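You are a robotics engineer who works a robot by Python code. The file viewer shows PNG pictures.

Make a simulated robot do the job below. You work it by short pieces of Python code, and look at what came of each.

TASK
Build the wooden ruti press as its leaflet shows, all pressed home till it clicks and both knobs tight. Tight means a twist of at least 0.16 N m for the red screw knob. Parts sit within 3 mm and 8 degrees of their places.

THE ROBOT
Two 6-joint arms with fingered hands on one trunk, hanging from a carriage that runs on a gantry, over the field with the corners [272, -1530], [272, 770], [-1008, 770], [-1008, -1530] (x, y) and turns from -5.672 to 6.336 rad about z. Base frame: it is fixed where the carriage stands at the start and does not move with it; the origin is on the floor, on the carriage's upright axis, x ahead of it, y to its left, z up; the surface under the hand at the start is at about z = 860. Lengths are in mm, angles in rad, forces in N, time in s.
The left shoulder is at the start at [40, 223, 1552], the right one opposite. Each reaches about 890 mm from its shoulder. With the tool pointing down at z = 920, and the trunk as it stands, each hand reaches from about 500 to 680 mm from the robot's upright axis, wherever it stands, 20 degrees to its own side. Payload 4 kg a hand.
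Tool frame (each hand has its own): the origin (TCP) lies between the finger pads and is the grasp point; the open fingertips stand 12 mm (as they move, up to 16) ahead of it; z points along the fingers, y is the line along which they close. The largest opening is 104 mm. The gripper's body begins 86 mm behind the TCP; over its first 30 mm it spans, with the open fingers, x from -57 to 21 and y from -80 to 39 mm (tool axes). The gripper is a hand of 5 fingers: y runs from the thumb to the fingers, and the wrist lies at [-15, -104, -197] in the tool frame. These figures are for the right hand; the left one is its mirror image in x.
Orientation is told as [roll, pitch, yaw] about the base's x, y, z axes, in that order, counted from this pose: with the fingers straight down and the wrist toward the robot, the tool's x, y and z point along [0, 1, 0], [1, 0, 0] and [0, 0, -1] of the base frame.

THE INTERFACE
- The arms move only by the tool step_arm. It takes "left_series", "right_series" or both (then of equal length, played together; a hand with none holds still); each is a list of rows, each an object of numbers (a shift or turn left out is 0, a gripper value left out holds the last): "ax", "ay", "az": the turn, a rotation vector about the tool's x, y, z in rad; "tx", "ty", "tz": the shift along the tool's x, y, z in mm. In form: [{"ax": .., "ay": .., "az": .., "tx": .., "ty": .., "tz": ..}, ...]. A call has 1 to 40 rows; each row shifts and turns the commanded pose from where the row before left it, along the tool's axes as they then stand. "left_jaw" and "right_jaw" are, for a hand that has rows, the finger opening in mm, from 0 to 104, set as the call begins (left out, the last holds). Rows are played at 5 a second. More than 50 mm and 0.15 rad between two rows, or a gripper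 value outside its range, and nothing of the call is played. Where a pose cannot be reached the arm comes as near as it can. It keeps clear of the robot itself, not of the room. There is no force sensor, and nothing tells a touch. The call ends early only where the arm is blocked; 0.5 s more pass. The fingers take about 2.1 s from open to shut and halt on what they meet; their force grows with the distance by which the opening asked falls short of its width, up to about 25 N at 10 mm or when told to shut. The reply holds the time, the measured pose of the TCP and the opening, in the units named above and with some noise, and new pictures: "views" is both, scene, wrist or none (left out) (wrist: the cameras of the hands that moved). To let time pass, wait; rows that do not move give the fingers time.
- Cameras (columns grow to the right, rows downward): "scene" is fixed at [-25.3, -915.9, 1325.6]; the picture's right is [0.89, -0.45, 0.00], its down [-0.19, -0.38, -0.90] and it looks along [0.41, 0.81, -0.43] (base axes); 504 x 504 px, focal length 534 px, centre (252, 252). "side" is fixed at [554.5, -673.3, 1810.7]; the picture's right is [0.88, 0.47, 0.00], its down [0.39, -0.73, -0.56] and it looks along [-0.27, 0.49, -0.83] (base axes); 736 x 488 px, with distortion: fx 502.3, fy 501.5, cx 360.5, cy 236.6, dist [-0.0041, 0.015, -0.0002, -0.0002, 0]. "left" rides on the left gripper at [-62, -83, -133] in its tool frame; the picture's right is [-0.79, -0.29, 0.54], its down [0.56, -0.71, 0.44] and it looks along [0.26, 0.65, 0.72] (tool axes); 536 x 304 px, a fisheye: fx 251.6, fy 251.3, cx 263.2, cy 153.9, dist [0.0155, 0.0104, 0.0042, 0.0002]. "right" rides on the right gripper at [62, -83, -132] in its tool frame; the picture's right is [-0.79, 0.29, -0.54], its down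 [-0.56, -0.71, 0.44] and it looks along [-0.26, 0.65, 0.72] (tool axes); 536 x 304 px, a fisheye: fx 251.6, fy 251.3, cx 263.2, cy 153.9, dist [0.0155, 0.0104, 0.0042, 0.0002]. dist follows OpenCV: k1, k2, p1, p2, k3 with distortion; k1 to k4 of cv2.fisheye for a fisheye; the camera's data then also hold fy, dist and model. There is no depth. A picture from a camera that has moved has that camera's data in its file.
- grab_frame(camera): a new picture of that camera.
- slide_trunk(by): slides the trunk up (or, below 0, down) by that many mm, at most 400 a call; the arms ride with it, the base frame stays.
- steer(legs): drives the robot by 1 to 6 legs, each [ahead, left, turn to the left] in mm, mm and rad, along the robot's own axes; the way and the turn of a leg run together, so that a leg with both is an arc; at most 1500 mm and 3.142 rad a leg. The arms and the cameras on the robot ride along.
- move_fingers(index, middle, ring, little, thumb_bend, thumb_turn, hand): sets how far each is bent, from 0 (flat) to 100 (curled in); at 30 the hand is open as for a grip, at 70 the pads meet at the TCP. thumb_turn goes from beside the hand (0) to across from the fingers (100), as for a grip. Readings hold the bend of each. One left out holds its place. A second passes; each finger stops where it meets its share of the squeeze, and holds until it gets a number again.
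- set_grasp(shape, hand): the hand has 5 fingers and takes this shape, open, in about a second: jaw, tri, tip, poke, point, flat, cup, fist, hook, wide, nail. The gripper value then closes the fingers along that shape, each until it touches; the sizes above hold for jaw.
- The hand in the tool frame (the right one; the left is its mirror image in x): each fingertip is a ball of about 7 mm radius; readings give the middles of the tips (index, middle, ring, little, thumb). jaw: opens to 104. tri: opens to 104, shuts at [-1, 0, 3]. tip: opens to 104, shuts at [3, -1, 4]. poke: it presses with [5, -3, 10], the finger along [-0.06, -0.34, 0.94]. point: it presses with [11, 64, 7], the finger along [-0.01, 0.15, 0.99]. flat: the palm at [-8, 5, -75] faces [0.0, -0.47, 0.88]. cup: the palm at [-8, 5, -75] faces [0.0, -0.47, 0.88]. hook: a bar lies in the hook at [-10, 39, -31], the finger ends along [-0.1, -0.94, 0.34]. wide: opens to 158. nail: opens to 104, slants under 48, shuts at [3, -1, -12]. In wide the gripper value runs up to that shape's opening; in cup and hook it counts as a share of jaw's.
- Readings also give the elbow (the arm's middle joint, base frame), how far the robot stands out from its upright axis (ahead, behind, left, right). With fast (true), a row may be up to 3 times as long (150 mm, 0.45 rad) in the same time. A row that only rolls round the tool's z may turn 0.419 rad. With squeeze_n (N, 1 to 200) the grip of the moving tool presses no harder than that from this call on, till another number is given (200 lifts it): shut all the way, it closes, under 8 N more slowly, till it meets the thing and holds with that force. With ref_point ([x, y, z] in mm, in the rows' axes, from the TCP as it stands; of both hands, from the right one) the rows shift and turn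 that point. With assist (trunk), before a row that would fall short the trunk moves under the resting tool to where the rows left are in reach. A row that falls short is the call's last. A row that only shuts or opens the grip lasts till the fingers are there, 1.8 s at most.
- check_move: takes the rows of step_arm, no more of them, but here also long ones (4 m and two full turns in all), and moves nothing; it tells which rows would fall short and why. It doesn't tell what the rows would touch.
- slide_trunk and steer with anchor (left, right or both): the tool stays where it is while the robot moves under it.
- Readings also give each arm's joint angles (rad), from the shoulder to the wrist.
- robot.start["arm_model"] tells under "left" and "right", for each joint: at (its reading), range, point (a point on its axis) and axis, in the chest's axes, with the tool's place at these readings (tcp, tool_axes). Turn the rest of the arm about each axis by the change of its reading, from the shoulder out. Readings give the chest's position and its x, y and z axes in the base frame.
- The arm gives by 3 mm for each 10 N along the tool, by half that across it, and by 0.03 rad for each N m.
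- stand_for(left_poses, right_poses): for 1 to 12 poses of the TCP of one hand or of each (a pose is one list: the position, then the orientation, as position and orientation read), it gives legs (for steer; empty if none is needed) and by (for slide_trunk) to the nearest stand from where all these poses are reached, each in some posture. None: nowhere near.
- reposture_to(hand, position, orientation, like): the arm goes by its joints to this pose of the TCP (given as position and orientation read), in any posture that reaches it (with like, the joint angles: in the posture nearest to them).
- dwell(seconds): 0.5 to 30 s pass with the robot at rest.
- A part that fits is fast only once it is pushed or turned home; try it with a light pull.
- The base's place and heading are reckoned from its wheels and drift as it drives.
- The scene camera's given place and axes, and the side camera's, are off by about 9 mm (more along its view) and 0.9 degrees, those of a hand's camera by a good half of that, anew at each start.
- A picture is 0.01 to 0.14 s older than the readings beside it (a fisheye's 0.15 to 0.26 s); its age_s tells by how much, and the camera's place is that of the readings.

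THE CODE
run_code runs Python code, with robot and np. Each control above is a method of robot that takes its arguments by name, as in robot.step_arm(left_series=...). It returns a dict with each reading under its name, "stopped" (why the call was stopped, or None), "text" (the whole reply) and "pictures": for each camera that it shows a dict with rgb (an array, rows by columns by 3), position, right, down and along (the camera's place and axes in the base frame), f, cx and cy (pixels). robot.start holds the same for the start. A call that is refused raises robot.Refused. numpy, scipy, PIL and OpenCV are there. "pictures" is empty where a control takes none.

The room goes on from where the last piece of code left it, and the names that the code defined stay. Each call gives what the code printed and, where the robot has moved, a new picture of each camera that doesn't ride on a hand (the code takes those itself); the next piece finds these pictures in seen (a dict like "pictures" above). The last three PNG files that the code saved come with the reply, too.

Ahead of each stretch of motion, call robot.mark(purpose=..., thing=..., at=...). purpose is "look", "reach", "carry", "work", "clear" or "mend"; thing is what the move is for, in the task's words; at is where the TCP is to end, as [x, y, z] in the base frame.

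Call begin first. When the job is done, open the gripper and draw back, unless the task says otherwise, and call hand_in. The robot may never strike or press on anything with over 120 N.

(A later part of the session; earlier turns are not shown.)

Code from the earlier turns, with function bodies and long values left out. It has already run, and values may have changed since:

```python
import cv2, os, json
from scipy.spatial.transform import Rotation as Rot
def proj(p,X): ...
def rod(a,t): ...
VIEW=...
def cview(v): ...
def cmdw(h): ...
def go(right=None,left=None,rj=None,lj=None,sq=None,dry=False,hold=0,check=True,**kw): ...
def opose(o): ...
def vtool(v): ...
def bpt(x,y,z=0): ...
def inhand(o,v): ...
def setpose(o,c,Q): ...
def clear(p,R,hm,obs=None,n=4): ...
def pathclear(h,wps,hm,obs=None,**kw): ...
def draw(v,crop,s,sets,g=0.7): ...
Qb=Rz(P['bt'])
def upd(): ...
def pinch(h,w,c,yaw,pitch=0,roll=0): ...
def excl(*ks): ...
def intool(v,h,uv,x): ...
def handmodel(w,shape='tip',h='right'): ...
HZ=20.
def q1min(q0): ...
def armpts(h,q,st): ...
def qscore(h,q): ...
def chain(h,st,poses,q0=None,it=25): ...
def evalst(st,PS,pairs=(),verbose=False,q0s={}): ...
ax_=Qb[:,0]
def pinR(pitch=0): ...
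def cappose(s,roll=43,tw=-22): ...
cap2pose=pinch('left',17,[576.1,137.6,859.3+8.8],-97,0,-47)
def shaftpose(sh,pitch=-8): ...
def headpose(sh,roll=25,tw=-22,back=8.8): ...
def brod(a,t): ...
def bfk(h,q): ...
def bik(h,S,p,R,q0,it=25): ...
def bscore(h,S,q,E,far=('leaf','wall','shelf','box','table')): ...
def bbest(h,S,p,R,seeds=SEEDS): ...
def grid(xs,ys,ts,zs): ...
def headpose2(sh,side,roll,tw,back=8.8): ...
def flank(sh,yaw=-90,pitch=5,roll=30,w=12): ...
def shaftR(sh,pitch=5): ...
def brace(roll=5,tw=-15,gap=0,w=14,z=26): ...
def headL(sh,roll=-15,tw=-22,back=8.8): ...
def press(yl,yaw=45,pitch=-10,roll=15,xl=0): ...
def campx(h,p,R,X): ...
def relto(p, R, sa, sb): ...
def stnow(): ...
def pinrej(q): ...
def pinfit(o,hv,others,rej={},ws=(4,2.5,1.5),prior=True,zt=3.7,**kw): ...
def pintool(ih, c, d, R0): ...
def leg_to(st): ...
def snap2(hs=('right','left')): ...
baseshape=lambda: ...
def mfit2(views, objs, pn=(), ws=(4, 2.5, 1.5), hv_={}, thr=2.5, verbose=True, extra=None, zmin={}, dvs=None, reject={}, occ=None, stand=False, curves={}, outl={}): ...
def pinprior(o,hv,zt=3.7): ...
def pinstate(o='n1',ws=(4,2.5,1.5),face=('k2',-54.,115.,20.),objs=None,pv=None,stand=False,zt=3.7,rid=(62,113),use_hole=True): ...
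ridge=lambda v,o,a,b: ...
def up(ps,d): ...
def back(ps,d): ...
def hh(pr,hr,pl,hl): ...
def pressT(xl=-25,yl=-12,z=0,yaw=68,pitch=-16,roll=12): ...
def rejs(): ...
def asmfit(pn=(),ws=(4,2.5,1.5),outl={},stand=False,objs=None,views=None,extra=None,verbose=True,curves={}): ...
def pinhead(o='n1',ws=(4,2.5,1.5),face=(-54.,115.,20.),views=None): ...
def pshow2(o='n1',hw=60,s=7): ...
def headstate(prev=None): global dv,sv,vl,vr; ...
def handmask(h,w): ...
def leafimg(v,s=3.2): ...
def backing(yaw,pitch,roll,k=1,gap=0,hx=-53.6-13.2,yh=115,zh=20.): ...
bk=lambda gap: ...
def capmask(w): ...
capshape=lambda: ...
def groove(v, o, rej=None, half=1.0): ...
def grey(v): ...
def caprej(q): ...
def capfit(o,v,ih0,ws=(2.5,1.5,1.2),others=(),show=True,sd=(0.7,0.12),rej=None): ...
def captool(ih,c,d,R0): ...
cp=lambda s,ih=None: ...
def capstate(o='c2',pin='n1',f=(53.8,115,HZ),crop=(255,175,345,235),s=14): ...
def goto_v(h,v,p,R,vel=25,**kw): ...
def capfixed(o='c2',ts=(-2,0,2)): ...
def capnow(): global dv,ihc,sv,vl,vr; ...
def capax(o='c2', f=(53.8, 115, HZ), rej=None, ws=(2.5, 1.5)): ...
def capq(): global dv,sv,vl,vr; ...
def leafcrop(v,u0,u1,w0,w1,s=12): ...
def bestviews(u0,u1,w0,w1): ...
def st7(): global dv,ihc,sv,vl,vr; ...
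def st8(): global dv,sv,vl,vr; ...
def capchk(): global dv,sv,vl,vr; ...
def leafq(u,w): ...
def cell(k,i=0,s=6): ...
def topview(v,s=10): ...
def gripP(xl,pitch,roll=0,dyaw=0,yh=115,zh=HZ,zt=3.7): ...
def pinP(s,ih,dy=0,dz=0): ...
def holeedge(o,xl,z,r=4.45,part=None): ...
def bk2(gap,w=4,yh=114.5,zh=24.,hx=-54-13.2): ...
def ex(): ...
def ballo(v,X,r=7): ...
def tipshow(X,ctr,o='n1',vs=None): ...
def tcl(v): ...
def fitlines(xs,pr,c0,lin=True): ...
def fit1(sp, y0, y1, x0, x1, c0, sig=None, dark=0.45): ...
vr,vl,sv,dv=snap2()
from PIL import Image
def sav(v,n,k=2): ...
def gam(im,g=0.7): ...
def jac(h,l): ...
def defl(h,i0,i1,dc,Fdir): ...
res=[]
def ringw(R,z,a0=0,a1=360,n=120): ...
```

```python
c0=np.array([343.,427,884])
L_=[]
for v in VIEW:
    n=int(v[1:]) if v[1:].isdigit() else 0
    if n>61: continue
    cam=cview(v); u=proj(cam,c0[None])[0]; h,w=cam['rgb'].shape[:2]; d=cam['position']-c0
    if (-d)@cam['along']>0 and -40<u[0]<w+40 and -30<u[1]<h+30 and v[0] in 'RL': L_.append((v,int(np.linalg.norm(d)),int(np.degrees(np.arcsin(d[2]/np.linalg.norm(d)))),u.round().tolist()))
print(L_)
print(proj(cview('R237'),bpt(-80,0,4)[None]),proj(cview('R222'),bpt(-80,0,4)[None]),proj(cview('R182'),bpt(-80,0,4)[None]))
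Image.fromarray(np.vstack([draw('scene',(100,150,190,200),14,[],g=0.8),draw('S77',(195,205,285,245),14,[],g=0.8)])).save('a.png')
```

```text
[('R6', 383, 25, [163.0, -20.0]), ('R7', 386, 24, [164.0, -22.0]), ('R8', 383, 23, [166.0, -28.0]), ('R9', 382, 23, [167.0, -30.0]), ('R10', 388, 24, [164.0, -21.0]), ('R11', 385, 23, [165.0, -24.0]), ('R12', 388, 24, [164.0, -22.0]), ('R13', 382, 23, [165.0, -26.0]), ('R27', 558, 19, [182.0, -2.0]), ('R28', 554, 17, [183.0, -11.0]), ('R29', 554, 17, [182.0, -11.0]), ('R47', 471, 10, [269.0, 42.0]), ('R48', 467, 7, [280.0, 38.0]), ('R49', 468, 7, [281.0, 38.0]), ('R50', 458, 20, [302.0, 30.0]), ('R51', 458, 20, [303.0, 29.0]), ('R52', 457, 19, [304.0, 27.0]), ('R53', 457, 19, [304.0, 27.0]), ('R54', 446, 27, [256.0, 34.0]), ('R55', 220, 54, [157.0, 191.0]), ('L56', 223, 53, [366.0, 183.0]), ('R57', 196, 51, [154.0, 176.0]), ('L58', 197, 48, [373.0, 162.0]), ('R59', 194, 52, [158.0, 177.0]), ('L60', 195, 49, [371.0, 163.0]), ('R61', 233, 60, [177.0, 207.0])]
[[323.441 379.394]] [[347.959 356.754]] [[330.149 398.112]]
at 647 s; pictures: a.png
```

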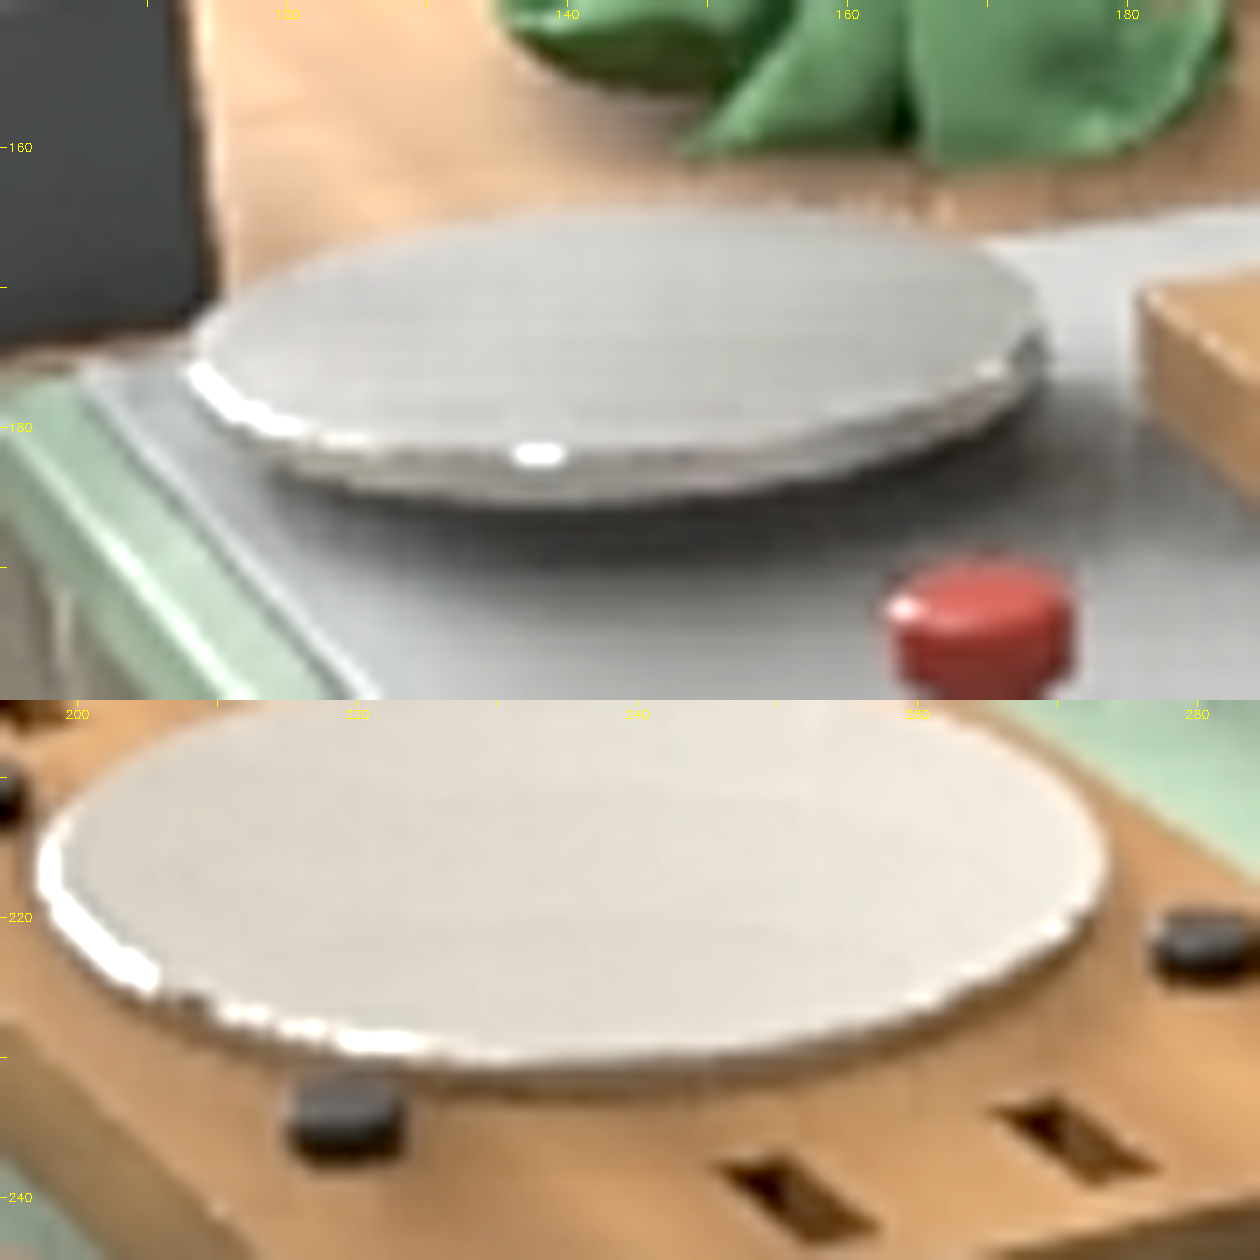

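```python
from PIL import ImageDraw
Ls=[]
for v in VIEW:
    if v[0]=='L' and v[1:].isdigit() and int(v[1:])>=183:
        pv,Rv=vtool(v); t=((pv-bpt(53.8,115,HZ))@Qb); Ls.append((v,t.round(1).tolist()))
print(Ls)
def capcrop(v,s=7,half=(30,22)):
    u=proj(cview(v),bpt(53.8+7,115,HZ)[None])[0]; cr=(int(u[0])-half[0],int(u[1])-half[1],int(u[0])+half[0],int(u[1])+half[1])
    im=Image.fromarray(draw(v,cr,s,[],g=0.55)); ImageDraw.Draw(im).text((5,im.size[1]-14),v,fill=(0,255,255)); return np.array(im)
sel=[v for v,t in Ls if t[0]<28 and abs(t[2])<6]
print(sel,len(sel))
for j,n in enumerate(('a.png','b.png','c.png')):
    ss=sel[j*12:j*12+12]
    if not ss: break
    ims=[capcrop(v) for v in ss]; ims+=[ims[0]*0]*(12-len(ims)); Image.fromarray(np.vstack([np.hstack(ims[r*4:r*4+4]) for r in range(3)])).save(n)
```

```text
[('L183', [19.0, -2.3, -4.7]), ('L184', [12.5, -3.1, -4.2]), ('L185', [12.2, -3.5, -3.6]), ('L186', [11.6, -1.1, -4.1]), ('L187', [33.1, 6.3, -3.1]), ('L188', [33.1, 6.3, -3.0]), ('L189', [33.4, 10.0, -1.5]), ('L190', [28.9, 11.2, -2.1]), ('L191', [18.2, 0.5, 0.9]), ('L192', [15.2, -0.3, 0.2]), ('L193', [19.1, 0.4, 0.3]), ('L194', [20.0, 5.8, 5.6]), ('L195', [12.1, 8.1, 12.5]), ('L196', [11.6, 8.6, 12.9]), ('L197', [27.4, 6.4, 7.4]), ('L198', [20.4, 5.5, 6.0]), ('L199', [25.4, 0.9, 1.2]), ('L200', [25.5, 1.0, 1.2]), ('L201', [13.7, 0.6, 0.5]), ('L202', [10.6, 0.8, 0.8]), ('L203', [15.2, 0.9, 0.6]), ('L204', [32.1, 12.1, -4.2]), ('L205', [26.8, 12.5, -3.5]), ('L206', [25.8, 12.4, -3.7]), ('L207', [25.6, 12.5, -3.5]), ('L208', [17.4, 2.5, 0.4]), ('L209', [15.1, 0.6, -0.1]), ('L210', [14.8, 0.6, -0.2]), ('L211', [19.1, 1.1, -1.2]), ('L212', [14.1, 5.7, 5.6]), ('L213', [11.5, 288.4, 60.4]), ('L214', [11.7, 288.6, 60.4]), ('L215', [11.7, 288.8, 60.5]), ('L216', [11.5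, 288.6, 60.4]), ('L217', [11.6, 288.6, 60.4]), ('L218', [11.5, 289.4, 60.2]), ('L219', [11.8, 289.7, 60.4]), ('L220', [11.7, 288.6, 60.5]), ('L221', [11.6, 288.7, 60.4]), ('L222', [33.5, 16.2, 60.5]), ('L223', [14.4, 8.6, 11.2]), ('L224', [11.9, 8.4, 12.0]), ('L225', [25.4, 3.8, 5.7]), ('L226', [18.4, 3.8, 4.7]), ('L227', [27.3, 0.4, 1.3]), ('L228', [25.9, 0.6, 0.2]), ('L229', [19.9, -0.4, -0.1]), ('L230', [15.9, -0.5, -0.2]), ('L231', [32.1, 11.3, -4.3]), ('L232', [28.2, 10.7, -2.3]), ('L233', [28.3, 10.7, -1.1]), ('L234', [16.0, 2.5, 0.6]), ('L235', [15.7, 0.4, 0.8]), ('L236', [18.7, 0.3, 0.3]), ('L237', [21.1, 0.4, 0.4])]
['L183', 'L184', 'L185', 'L186', 'L191', 'L192', 'L193', 'L194', 'L199', 'L200', 'L201', 'L202', 'L203', 'L205', 'L206', 'L207', 'L208', 'L209', 'L210', 'L211', 'L212', 'L225', 'L226', 'L227', 'L228', 'L229', 'L230', 'L234', 'L235', 'L236', 'L237'] 31
at 647 s; pictures: a.png, b.png, c.png
```

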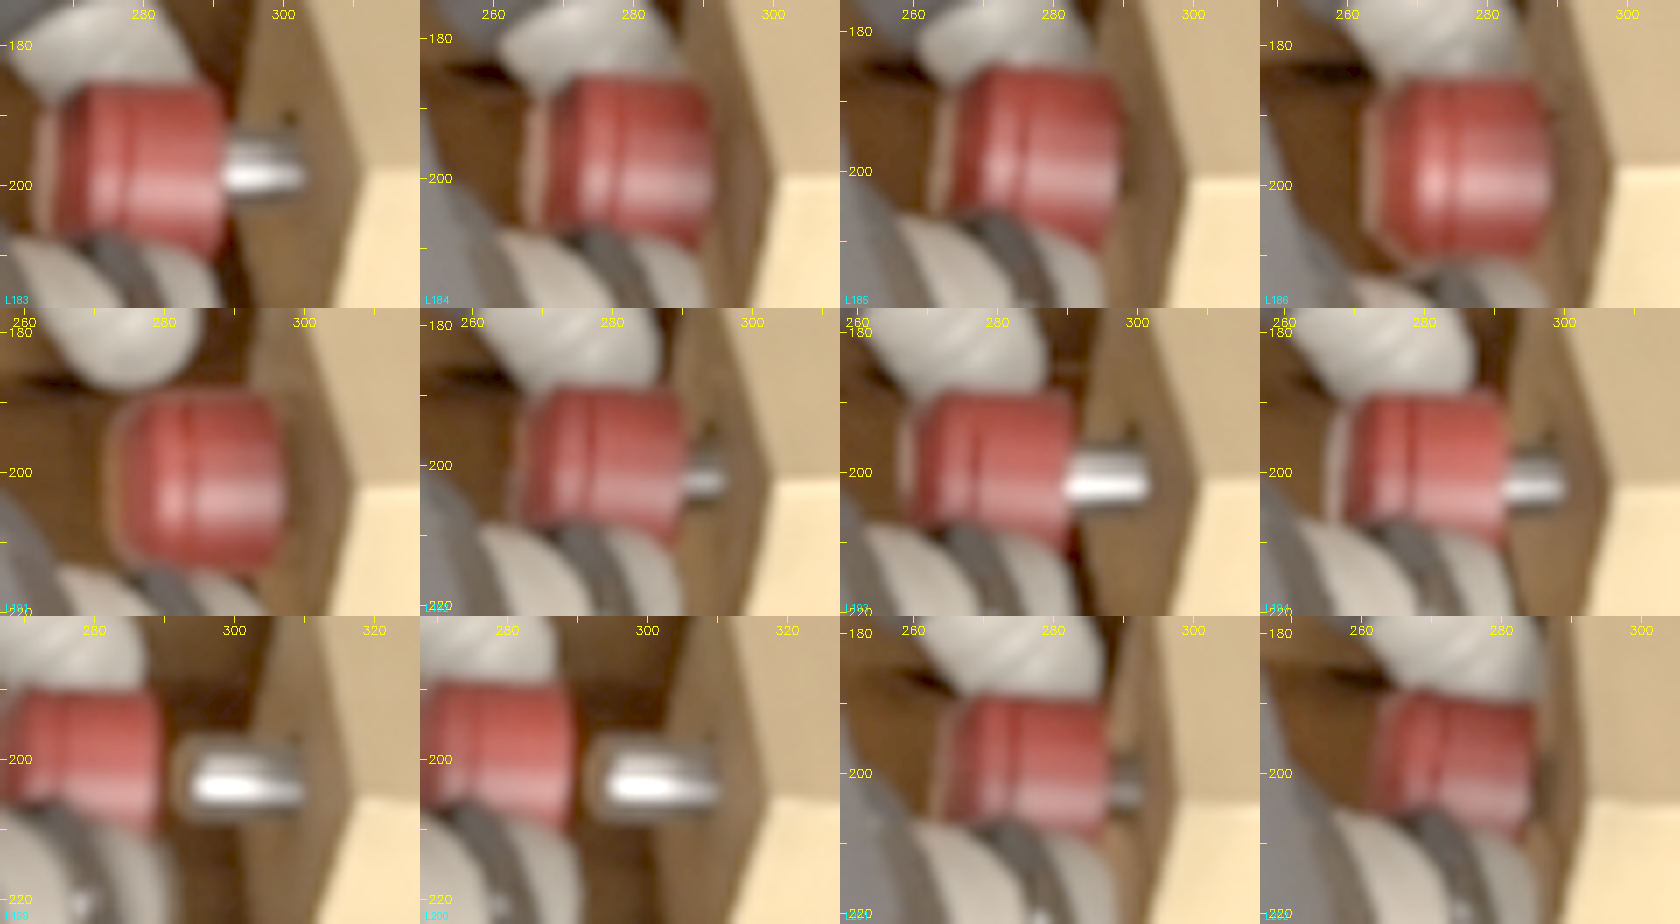

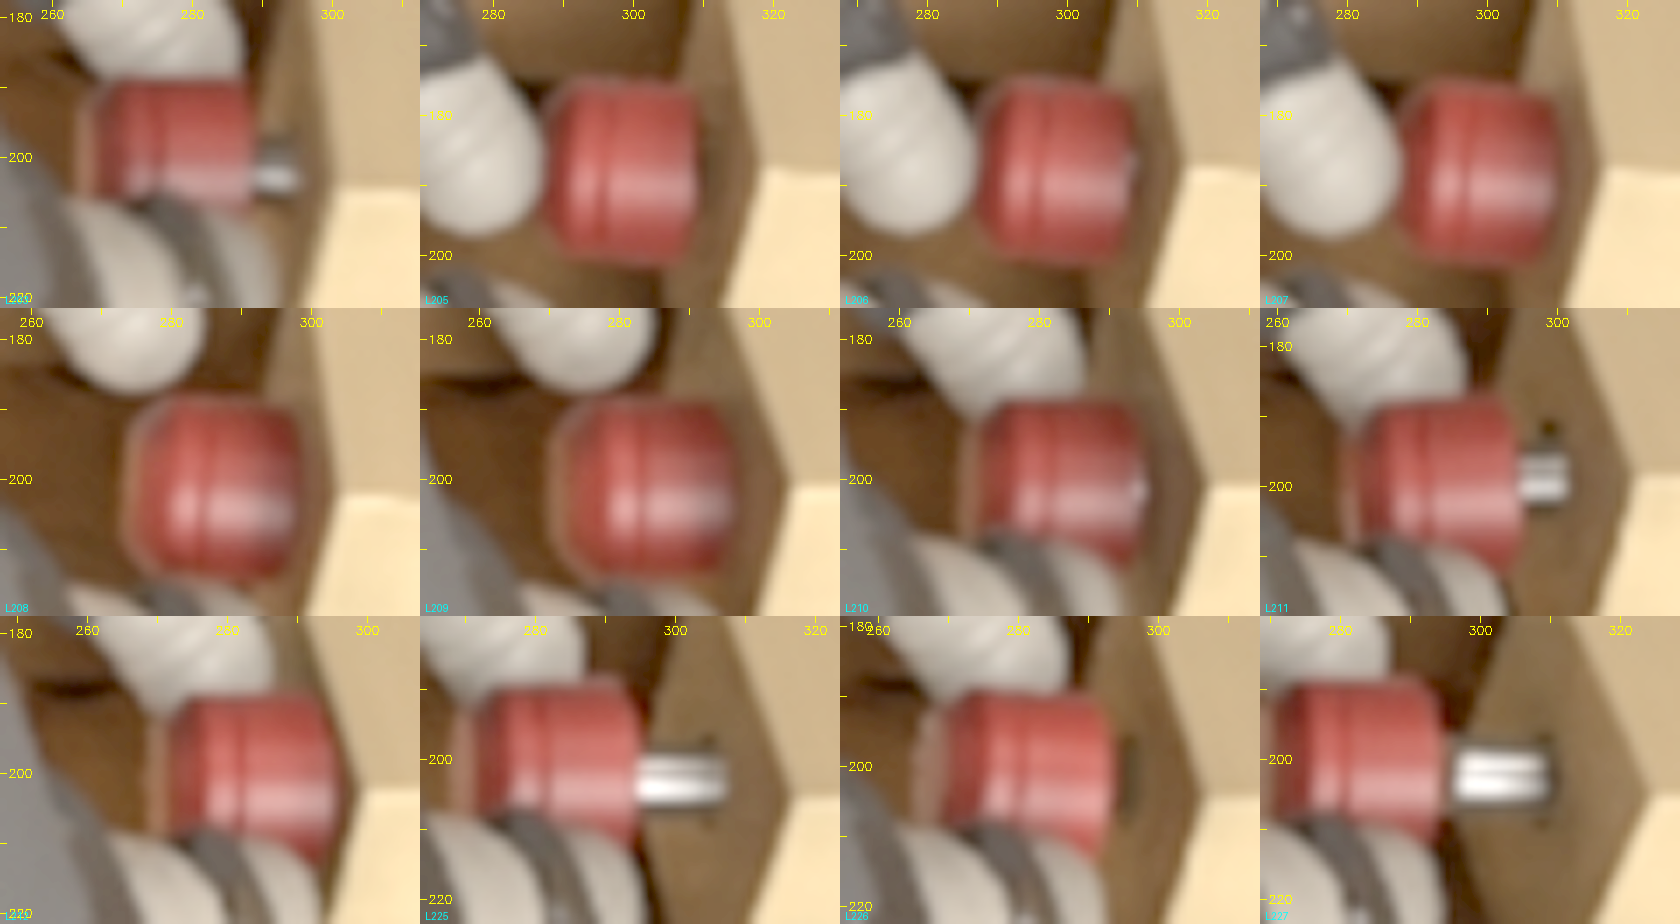

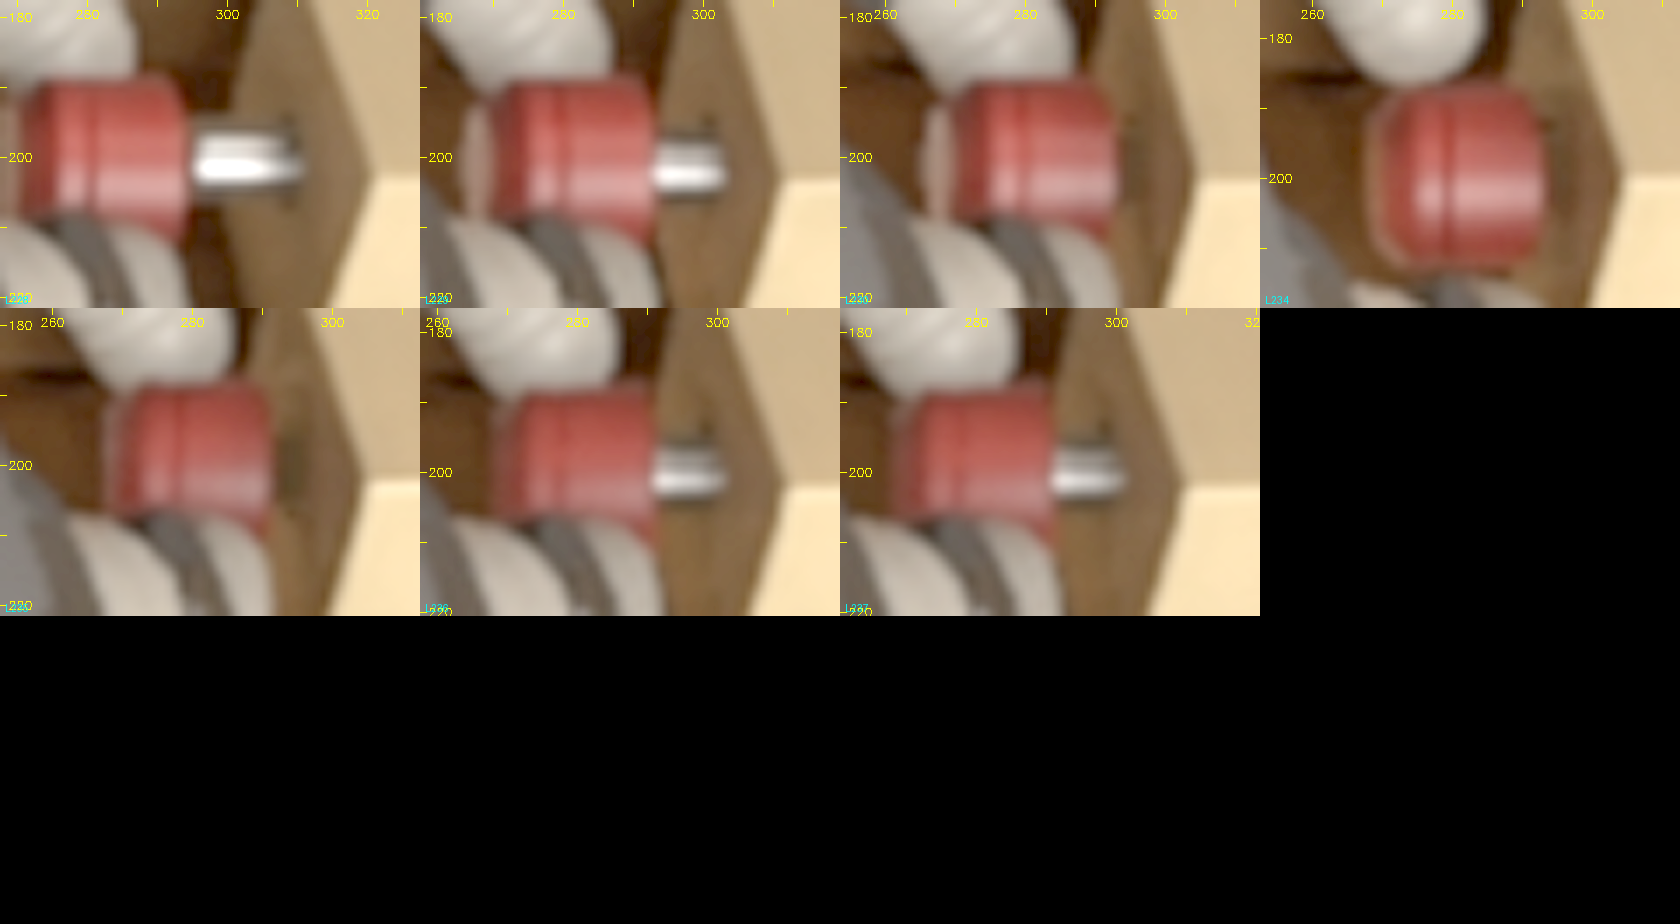

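```python
def facecrop(v,cen,ex,ez,half=11,s=16):
    cam=cview(v); u,w=np.meshgrid(np.linspace(-half,half,2*half*s),np.linspace(half,-half,2*half*s)); X=cen+u[...,None]*ex+w[...,None]*ez
    uv=proj(cam,X.reshape(-1,3)).reshape(*u.shape,2).astype(np.float32); im=Image.fromarray(gam(cv2.remap(cam['rgb'],uv[...,0],uv[...,1],cv2.INTER_CUBIC),0.7)); ImageDraw.Draw(im).text((5,5),v,fill=(0,255,255)); return np.array(im)
def rank(cen,n,lo,hi):
    out=[]
    for v in VIEW:
        if v[0] in 'RL' and v[1:].isdigit() and lo<=int(v[1:])<=hi:
            cam=cview(v); d=cam['position']-cen; u=proj(cam,cen[None])[0]
            if 5<u[0]<530 and 5<u[1]<298 and d@n>0 and -d@cam['along']>0: out.append((round(251*(d@n)/np.linalg.norm(d)**2,2),v))
    return sorted(out)[::-1]
ey=Qb[:,1]; ez_=np.array([0,0,1.])
print(rank(bpt(-53.8,115,HZ),-ax_,96,237)[:40]); print(rank(bpt(36,115,HZ),-ax_,85,150)[:20]); print(rank(bpt(53.8,115,HZ),ax_,96,237)[:20])
```

```text
[(np.float64(1.19), 'R206'), (np.float64(1.19), 'R205'), (np.float64(1.18), 'R207'), (np.float64(1.18), 'R204'), (np.float64(1.18), 'R203'), (np.float64(1.18), 'R202'), (np.float64(1.18), 'R201'), (np.float64(1.18), 'R195'), (np.float64(1.17), 'R210'), (np.float64(1.17), 'R209'), (np.float64(1.17), 'R208'), (np.float64(1.17), 'R200'), (np.float64(1.17), 'R199'), (np.float64(1.17), 'R196'), (np.float64(1.17), 'R193'), (np.float64(1.17), 'R192'), (np.float64(1.17), 'R191'), (np.float64(1.17), 'R190'), (np.float64(1.17), 'R189'), (np.float64(1.17), 'R188'), (np.float64(1.17), 'R187'), (np.float64(1.17), 'R186'), (np.float64(1.17), 'R185'), (np.float64(1.17), 'R184'), (np.float64(1.16), 'R211'), (np.float64(1.16), 'R183'), (np.float64(1.16), 'R182'), (np.float64(1.16), 'R181'), (np.float64(1.15), 'R224'), (np.float64(1.15), 'R198'),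 (np.float64(1.15), 'R197'), (np.float64(1.14), 'R233'), (np.float64(1.14), 'R232'), (np.float64(1.14), 'R231'), (np.float64(1.14), 'R230'), (np.float64(1.14), 'R229'), (np.float64(1.14), 'R228'), (np.float64(1.14), 'R227'), (np.float64(1.13), 'R234'), (np.float64(1.13), 'R223')]
[(np.float64(0.83), 'R96'), (np.float64(0.83), 'R95'), (np.float64(0.79), 'L144'), (np.float64(0.78), 'L146'), (np.float64(0.78), 'L142'), (np.float64(0.77), 'L148'), (np.float64(0.76), 'L150'), (np.float64(0.73), 'R94'), (np.float64(0.7), 'R93'), (np.float64(0.7), 'R92'), (np.float64(0.68), 'L140'), (np.float64(0.68), 'L138'), (np.float64(0.65), 'R86'), (np.float64(0.64), 'R87'), (np.float64(0.62), 'R85'), (np.float64(0.62), 'L136'), (np.float64(0.56), 'L134'), (np.float64(0.4), 'R149'), (np.float64(0.39), 'R147'), (np.float64(0.39), 'R145')]
[(np.float64(0.55), 'L227'), (np.float64(0.46), 'L181'), (np.float64(0.44), 'L231'), (np.float64(0.44), 'L188'), (np.float64(0.44), 'L187'), (np.float64(0.43), 'L228'), (np.float64(0.43), 'L225'), (np.float64(0.43), 'L211'), (np.float64(0.43), 'L182'), (np.float64(0.42), 'L237'), (np.float64(0.42), 'L189'), (np.float64(0.41), 'L236'), (np.float64(0.4), 'L210'), (np.float64(0.4), 'L209'), (np.float64(0.39), 'L235'), (np.float64(0.39), 'L232'), (np.float64(0.39), 'L226'), (np.float64(0.38), 'L234'), (np.float64(0.38), 'L229'), (np.float64(0.37), 'L233')]
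at 647 s; pictures: none, as the robot has not moved
```

```python
r2=rank(bpt(-53.8,115,HZ),-ax_,96,237); print([x for x in r2 if int(x[1][1:])<176 or 212<=int(x[1][1:])<=222][:24])
v2=[x[1] for x in r2 if int(x[1][1:])<168 or 215<=int(x[1][1:])<=219][:8]
ims=[facecrop(v,bpt(-53.8,115,HZ),-ey,ez_) for v in v2]+[facecrop(v,bpt(36,115,HZ),-ey,ez_) for v in ('R96','L144','L146','R86')]+[facecrop(v,bpt(53.8,115,HZ),ey,ez_) for v in ('L226','L225','L211','L227')]
Image.fromarray(np.vstack([np.hstack(ims[r*4:r*4+4]) for r in range(4)])).save('a.png')
```

```text
[(np.float64(1.1), 'R212'), (np.float64(0.87), 'R222'), (np.float64(0.87), 'L169'), (np.float64(0.87), 'L168'), (np.float64(0.86), 'L170'), (np.float64(0.82), 'L175'), (np.float64(0.82), 'L173'), (np.float64(0.81), 'L171'), (np.float64(0.8), 'R215'), (np.float64(0.8), 'L172'), (np.float64(0.79), 'R218'), (np.float64(0.79), 'R217'), (np.float64(0.79), 'L174'), (np.float64(0.78), 'R163'), (np.float64(0.77), 'R219'), (np.float64(0.77), 'R164'), (np.float64(0.77), 'R162'), (np.float64(0.76), 'R220'), (np.float64(0.74), 'R216'), (np.float64(0.73), 'R165'), (np.float64(0.72), 'L167'), (np.float64(0.65), 'R214'), (np.float64(0.64), 'R221'), (np.float64(0.61), 'R96')]
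at 647 s; pictures: a.png
```

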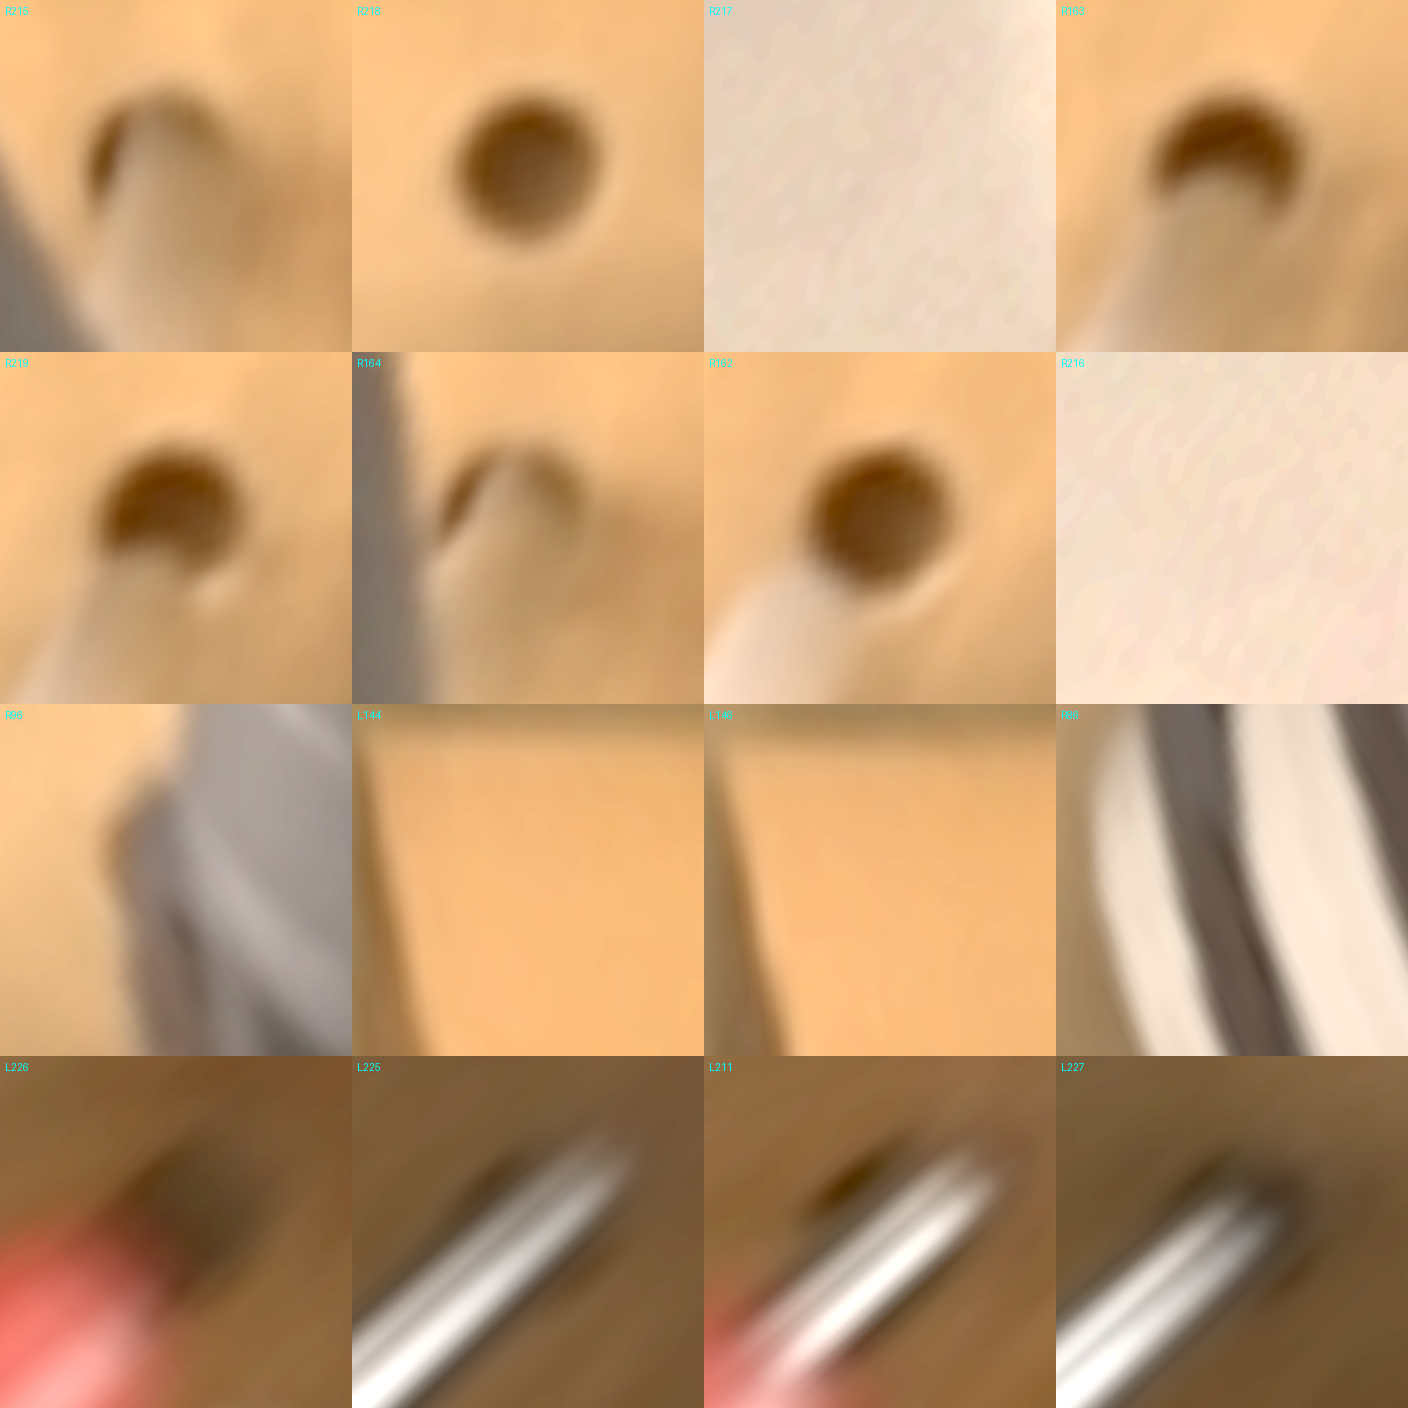

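```python
print(cap2pose[0].round(1),cap2pose[1].round(2)); print(opose('c1')[0])
c1=opose('c1')[0]; hm25=handmodel(26,'tip','left'); out=[]
S=grid([150,210,270],np.arange(-1100,-299,50),np.arange(-1.2,1.61,0.2),[1500,1560,1620])
for yaw in range(-180,180,15):
    for roll in (-47,-38):
        p,R=pinch('left',17,c1+[0,0,8.8],yaw,0,roll); d=clear(p,R,hm25,excl('cap1','mat','table','mat2'),n=2)
        if min(d.values())>0:
            b,q=bbest('left',S,p,R); i=np.argmax(b); print(yaw,roll,d,'score %.2f'%b[i],S[i].round(2),q[i].round(2),(b>0.05).sum())
        else: print(yaw,roll,d)
```

```text
[575.  138.4 873.7] [[ 0.69  0.    0.72]
 [ 0.12 -0.99 -0.11]
 [ 0.71  0.16 -0.68]]
[ 569.38 -407.2   867.3 ]
-180 -47 {'o2': -13.9, 'socks': -12.6}
-180 -38 {'o2': -12.6, 'socks': -11.6}
-165 -47 {'o2': -22.4, 'socks': -12.6}
-165 -38 {'o2': -19.6, 'socks': -11.6}
-150 -47 {'o2': -23.3, 'socks': -9.6}
-150 -38 {'o2': -23.8, 'socks': -8.2}
-135 -47 {'o2': -24.5, 'socks': -3.8}
-135 -38 {'o2': -25.1, 'socks': -1.8}
-120 -47 {'o2': -24.2, 'socks': 3.2}
-120 -38 {'o2': -25.5, 'socks': 4.6}
-105 -47 {'o2': -22.5, 'socks': -3.0}
-105 -38 {'o2': -24.4, 'socks': 1.2}
-90 -47 {'o2': -11.1, 'socks': -7.4}
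-90 -38 {'o2': -18.1, 'socks': -4.3}
-75 -47 {'o1': -28.9, 'socks': -10.4}
-75 -38 {'o1': -26.9, 'socks': -8.2}
-60 -47 {'socks': -12.3, 'o1': -10.5}
-60 -38 {'socks': -10.5, 'o2': 6.0}
-45 -47 {'socks': -13.5, 'o1': 15.9}
-45 -38 {'socks': -12.8, 'o2': 19.9}
-30 -47 {'socks': -14.2, 'o2': 28.0}
-30 -38 {'socks': -12.8, 'o2': 20.6}
-15 -47 {'socks': -13.7, 'o2': 32.7}
-15 -38 {'socks': -13.6, 'o2': 23.5}
0 -47 {'socks': -10.2, 'o2': 37.9}
0 -38 {'socks': -10.5, 'o2': 27.6}
15 -47 {'socks': -7.3, 'o2': 40.3}
15 -38 {'socks': -7.2, 'o2': 29.4}
30 -47 {'socks': -2.3, 'o2': 39.7}
30 -38 {'socks': -2.2, 'o2': 28.3}
45 -47 {'socks': 2.8, 'o2': 38.5} score 0.45 [ 270.  -950.    -0.4 1500. ] [-0.45  0.43  1.21 -0.53 -1.41  1.43] 408
45 -38 {'socks': 2.9, 'o2': 27.3} score 0.50 [ 270.  -950.    -0.4 1500. ] [-0.55  0.48  1.33 -0.43 -1.33  1.53] 524
60 -47 {'socks': 7.8, 'o2': 36.5} score 0.39 [ 210.  -950.    -0.8 1500. ] [-0.63  0.6   1.07  0.13 -1.47  1.74] 302
60 -38 {'socks': 7.9, 'o2': 27.5} score 0.45 [ 210.  -950.    -0.6 1500. ] [-0.52  0.6   1.19 -0.02 -1.46  1.71] 441
75 -47 {'socks': 12.6, 'o2': 31.5} score 0.39 [ 270.  -950.    -0.8 1500. ] [-0.69  0.61  1.1   0.37 -1.54  1.86] 196
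75 -38 {'socks': 12.7, 'o2': 28.5} score 0.40 [  270.  -1000.     -0.6  1500. ] [-0.6   0.67  1.11  0.25 -1.44  1.82] 338
90 -47 {'wall': 8.9, 'socks': 11.7} score 0.35 [ 270.  -750.    -1.2 1560. ] [-0.65  0.43  1.03  0.79 -1.58  2.2 ] 129
90 -38 {'socks': 11.6, 'o2': 26.6} score 0.39 [ 210.  -750.    -1.2 1560. ] [-0.67  0.52  1.07  0.82 -1.5   2.29] 247
105 -47 {'wall': -14.5, 'socks': 6.3}
105 -38 {'socks': 6.3, 'wall': 7.5} score 0.37 [ 210.  -700.    -1.2 1560. ] [-0.62  0.56  1.06  1.06 -1.56  2.42] 192
120 -47 {'wall': -26.2, 'socks': 1.4}
120 -38 {'wall': -6.5, 'socks': 1.3}
135 -47 {'wall': -25.4, 'socks': -2.9}
135 -38 {'wall': -9.4, 'socks': -3.0}
150 -47 {'wall': -12.3, 'socks': -7.4}
150 -38 {'socks': -8.2, 'wall': -0.9}
165 -47 {'socks': -11.1, 'o2': -6.9}
165 -38 {'socks': -11.4, 'o2': -5.5}
at 647 s; pictures: none, as the robot has not moved
```

```python
S=grid([180,224,265],np.arange(-900,-399,50),np.arange(-1.25,0.31,0.25),[1579])
for yaw in (48,55,62,75):
    p,R=pinch('left',17,c1+[0,0,8.8],yaw,0,-47); b,q=bbest('left',S,p,R); cost=np.hypot(S[:,0]-224,S[:,1]-127)+300*np.abs(S[:,2]+0.25)
    k=[i for i in np.argsort(cost) if b[i]>0.12][:5]; print(yaw,clear(p,R,hm25,excl('cap1','mat2'),n=4))
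    for i in k: print('   ',S[i],round(b[i],2),q[i].round(2))
for v in ('L237','L222','L213'):
    for c in ('scene','side'): print(v,c,proj(cview(v),cview(c)['position'][None]).round(0))
print(proj(cview('D237'),cview('scene')['position'][None]),proj(cview('S237'),cview('side')['position'][None]))
sav('L222','a.png',3); sav('S237','b.png',2)
```

```text
48 {'mat': 0.3, 'socks': 3.9, 'table': 8.3, 'o2': 38.3}
    [ 224. -450.   -1. 1579.] 0.14 [ 0.13 -0.05  0.61 -0.46 -1.8   1.94]
    [ 224.   -550.     -0.75 1579.  ] 0.12 [ 0.07 -0.07  0.65 -0.68 -1.71  1.8 ]
    [ 180.   -400.     -1.25 1579.  ] 0.14 [ 0.15  0.1   0.59 -0.18 -1.81  1.98]
    [ 224. -500.   -1. 1579.] 0.17 [-0.01 -0.01  0.78 -0.44 -1.81  1.89]
    [ 224.  -650.    -0.5 1579. ] 0.15 [ 0.07 -0.04  0.62 -0.86 -1.57  1.68]
55 {'mat': 0.3, 'socks': 6.2, 'table': 8.3, 'o2': 37.8}
    [ 224. -450.   -1. 1579.] 0.14 [ 0.16 -0.02  0.58 -0.34 -1.82  1.99]
    [ 224.   -550.     -0.75 1579.  ] 0.15 [ 0.11 -0.04  0.61 -0.56 -1.74  1.85]
    [ 224. -500.   -1. 1579.] 0.14 [ 0.02  0.02  0.76 -0.32 -1.84  1.94]
    [ 224.  -650.    -0.5 1579. ] 0.13 [ 0.13 -0.03  0.55 -0.76 -1.61  1.73]
    [ 265.  -650.    -0.5 1579. ] 0.13 [ 0.   -0.06  0.72 -0.78 -1.65  1.73]
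62 {'mat': 0.3, 'table': 8.3, 'socks': 8.5, 'o2': 35.8}
    [ 224. -450.   -1. 1579.] 0.13 [ 0.19  0.01  0.56 -0.21 -1.84  2.04]
    [ 224.   -550.     -0.75 1579.  ] 0.13 [ 0.16 -0.01  0.57 -0.44 -1.77  1.91]
    [ 265.   -550.     -0.75 1579.  ] 0.13 [ 0.04 -0.06  0.73 -0.47 -1.82  1.92]
    [ 265.  -650.    -0.5 1579. ] 0.15 [ 0.05 -0.04  0.67 -0.67 -1.69  1.78]
    [ 180. -500.   -1. 1579.] 0.12 [ 0.17  0.11  0.54 -0.18 -1.79  1.96]
75 {'mat': 0.3, 'table': 8.3, 'socks': 12.6, 'o2': 31.5}
    [ 265.  -650.    -0.5 1579. ] 0.14 [ 0.14  0.01  0.59 -0.45 -1.75  1.87]
    [ 224.   -600.     -0.75 1579.  ] 0.16 [ 0.12  0.11  0.62 -0.2  -1.81  1.95]
    [ 265.  -700.    -0.5 1579. ] 0.17 [ 0.08  0.09  0.64 -0.42 -1.72  1.82]
    [ 180. -550.   -1. 1579.] 0.15 [ 0.1   0.23  0.6   0.08 -1.81  2.02]
    [ 224.   -650.     -0.75 1579.  ] 0.19 [ 0.03  0.17  0.69 -0.16 -1.78  1.91]
L237 scene [[364. -28.]]
L237 side [[ 249. -183.]]
L222 scene [[360. -15.]]
L222 side [[ 248. -166.]]
L213 scene [[333. -14.]]
L213 side [[ 236. -132.]]
[[-417.802  505.9  ]] [[ 1212.232 -1250.599]]
at 647 s; pictures: a.png, b.png
```

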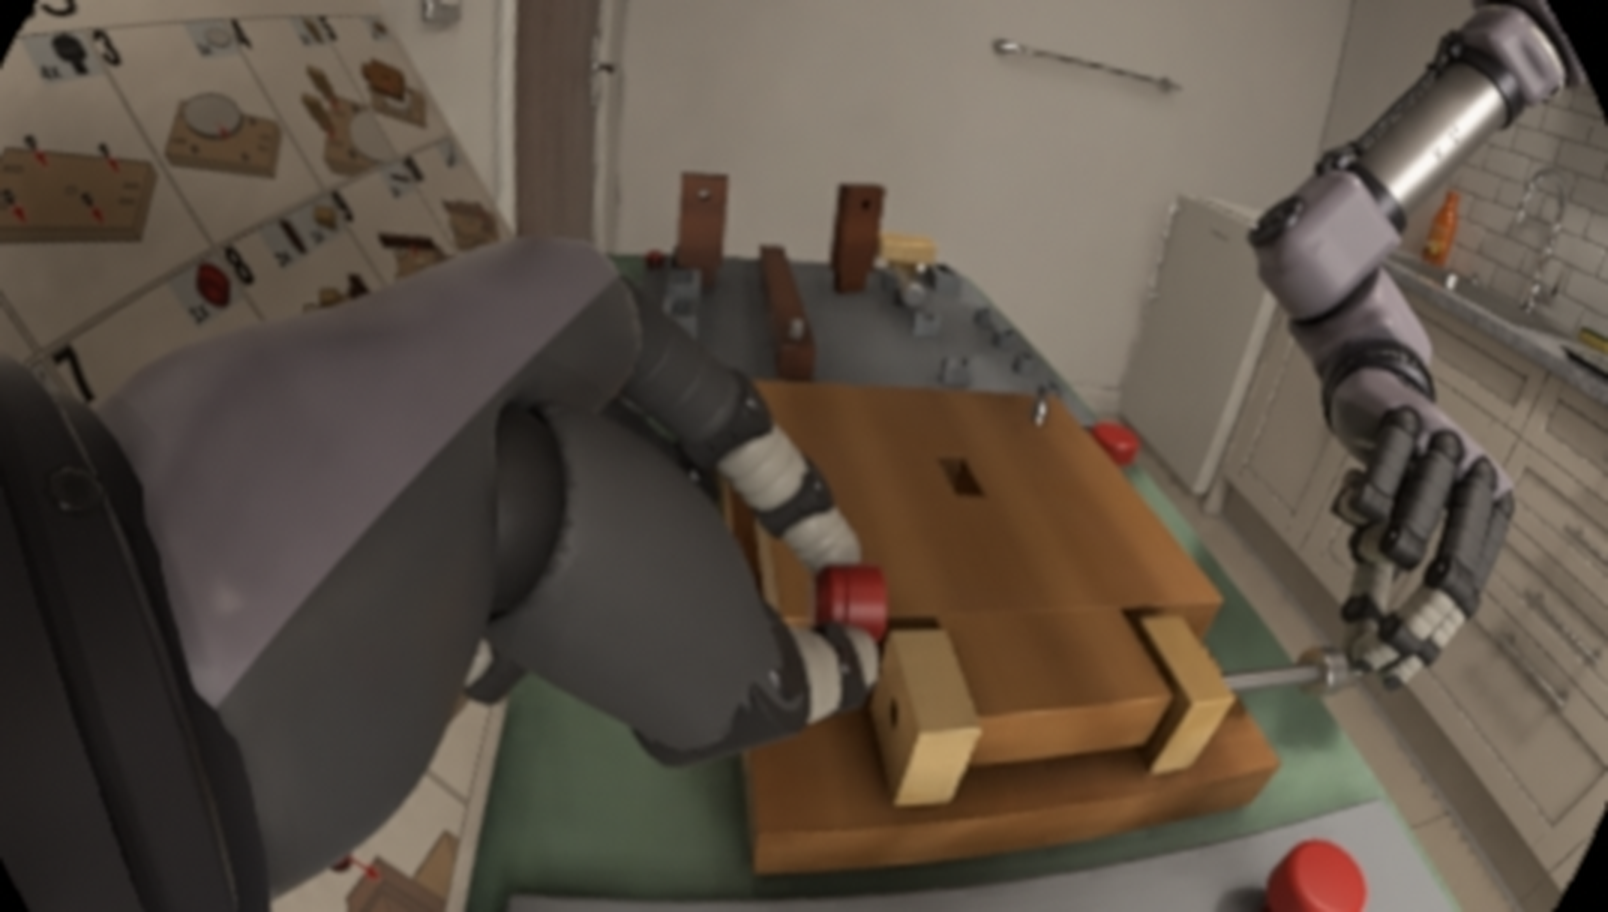

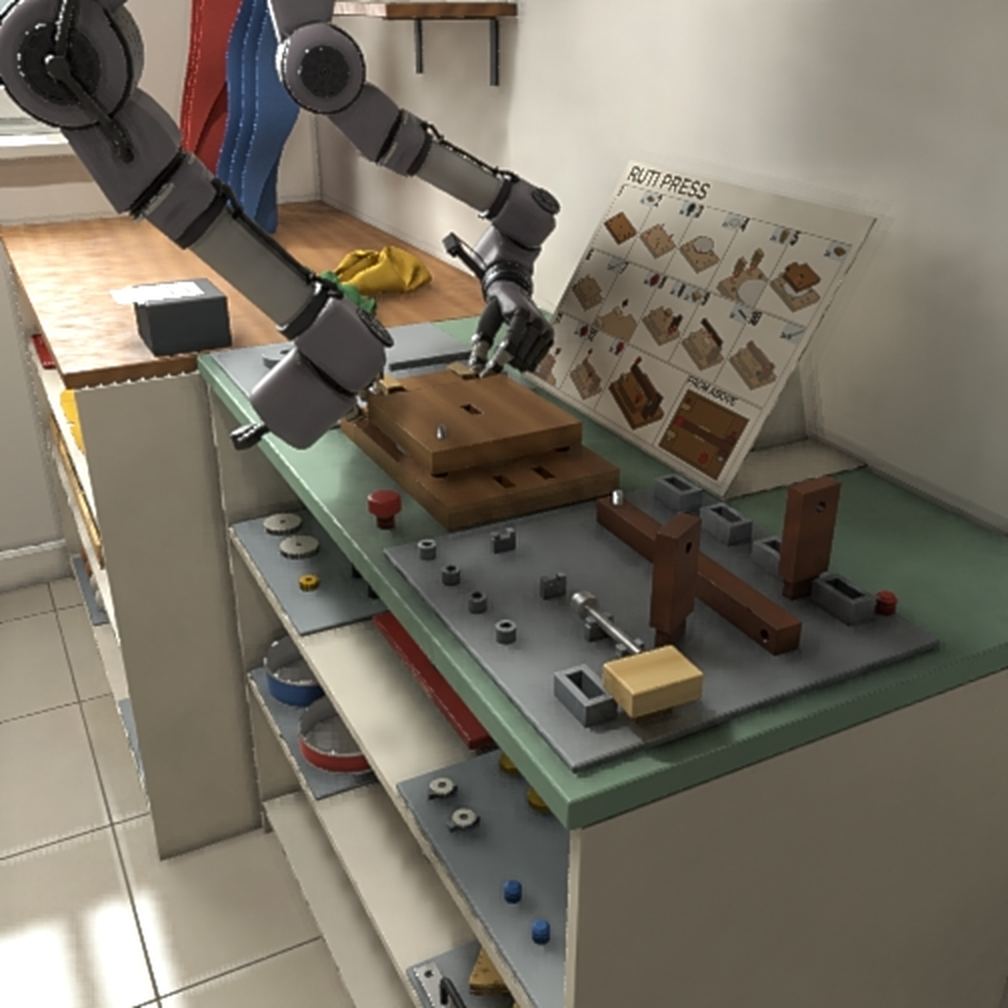

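```python
setpose('c2',bpt(53.8+6.5,115,HZ-0.4),Qb@rod([0,1,0],np.pi/2)); u=proj(cview(vl),opose('c2')[0]); x=capax(rej=lambda q:q[0]<u[0]-17 or q[1]>u[1]+6)
ihc=capfit('c2',vl,inhand('c2',vl),sd=(0.4,0.06))
pv,Rv=vtool(vl); cL,CL=cmdw('left'); cR,CR=cmdw('right'); print((pv-cL).round(1))
upd(); zt=859.3
pS,RS=captool(ihc,[575,138,zt],np.array([0,0,1.]),cap2pose[1]); print(pS.round(1),np.degrees(Rot.from_matrix(RS@cap2pose[1].T).as_rotvec()).round(1))
hm=handmodel(14,'tip','left')
wl=[(cL+12*ax_,CL,30,4),(cL+np.array([26,0,22.]),Rot.from_rotvec(0.2*Rot.from_matrix(RS@CL.T).as_rotvec()).as_matrix()@CL,120,15),(pS+[-6,0,34],RS,130,12),(pS+[0,0,5],RS,45)]
print(pathclear('left',wl,hm)); print(clear(pS,RS,handmodel(27,'tip','left'),n=6))
wr=[(cR-12*ax_+[0,0,3],CR,40,8),(cR+[-20,0,100],CR,100)]
print(pathclear('right',wr,handmodel(4,'tri','right')))
go(left=wl,right=wr,dry=True);
```

```text
cap mouth [ 8.69 -0.03 -0.33]
cap centre in tool [-2.22 -0.78  3.33] axis [ 0.741  0.331 -0.584] turn deg [7.2 2.1] sd [0.24 0.39 0.37] [1.5 1.7]
[ 1.6  0.1 -0. ]
[573.8 138.6 872. ] [-10.1  -5.2   0. ]
{'rails': (-9.9, 59), 'mat2': (-6.9, 59), 'table': (1.1, 59), 'pin1': (3.7, 0), 'lid': (5.7, 0)}
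{'mat2': -11.9, 'rails': -10.0, 'table': -4.9, 'leaf': 5.7, 'lid': 5.8, 'base': 6.0}
{'pin1': (-0.1, 0), 'base': (1.0, 0), 'lid': (5.7, 0), 'k2': (13.6, 0), 'table': (28.9, 0)}
20 rows left hand would fall short: row 17, 19 (row 17: joint 6 at its end (1 is at the shoulder); short by 6.0 mm and 0.035 rad; another posture of the arm reaches the last pose; with assist the robot looks for a place from which the rows are in reach)
right hand would fall short: row 14, 15, 16, 17, 18, 19 (row 14: the arm would meet the robot's body; short by 7.0 mm and 0.0 rad; another posture of the arm reaches the last pose; with assist the robot looks for a place from which the rows are in reach)
left fingertips at the last pose, as now bent (base frame): [[572.0, 124.0, 875.0], [534.0, 157.0, 918.0], [539.0, 165.0, 934.0], [544.0, 173.0, 949.0], [575.0, 151.0, 873.0]]
right fingertips at the last pose, as now bent (base frame): [[299.0, 150.0, 1006.0], [312.0, 142.0, 1011.0], [291.0, 95.0, 1048.0], [300.0, 83.0, 1057.0], [300.0, 131.0, 996.0]]
at 647 s; pictures: scene, side, c.png
```

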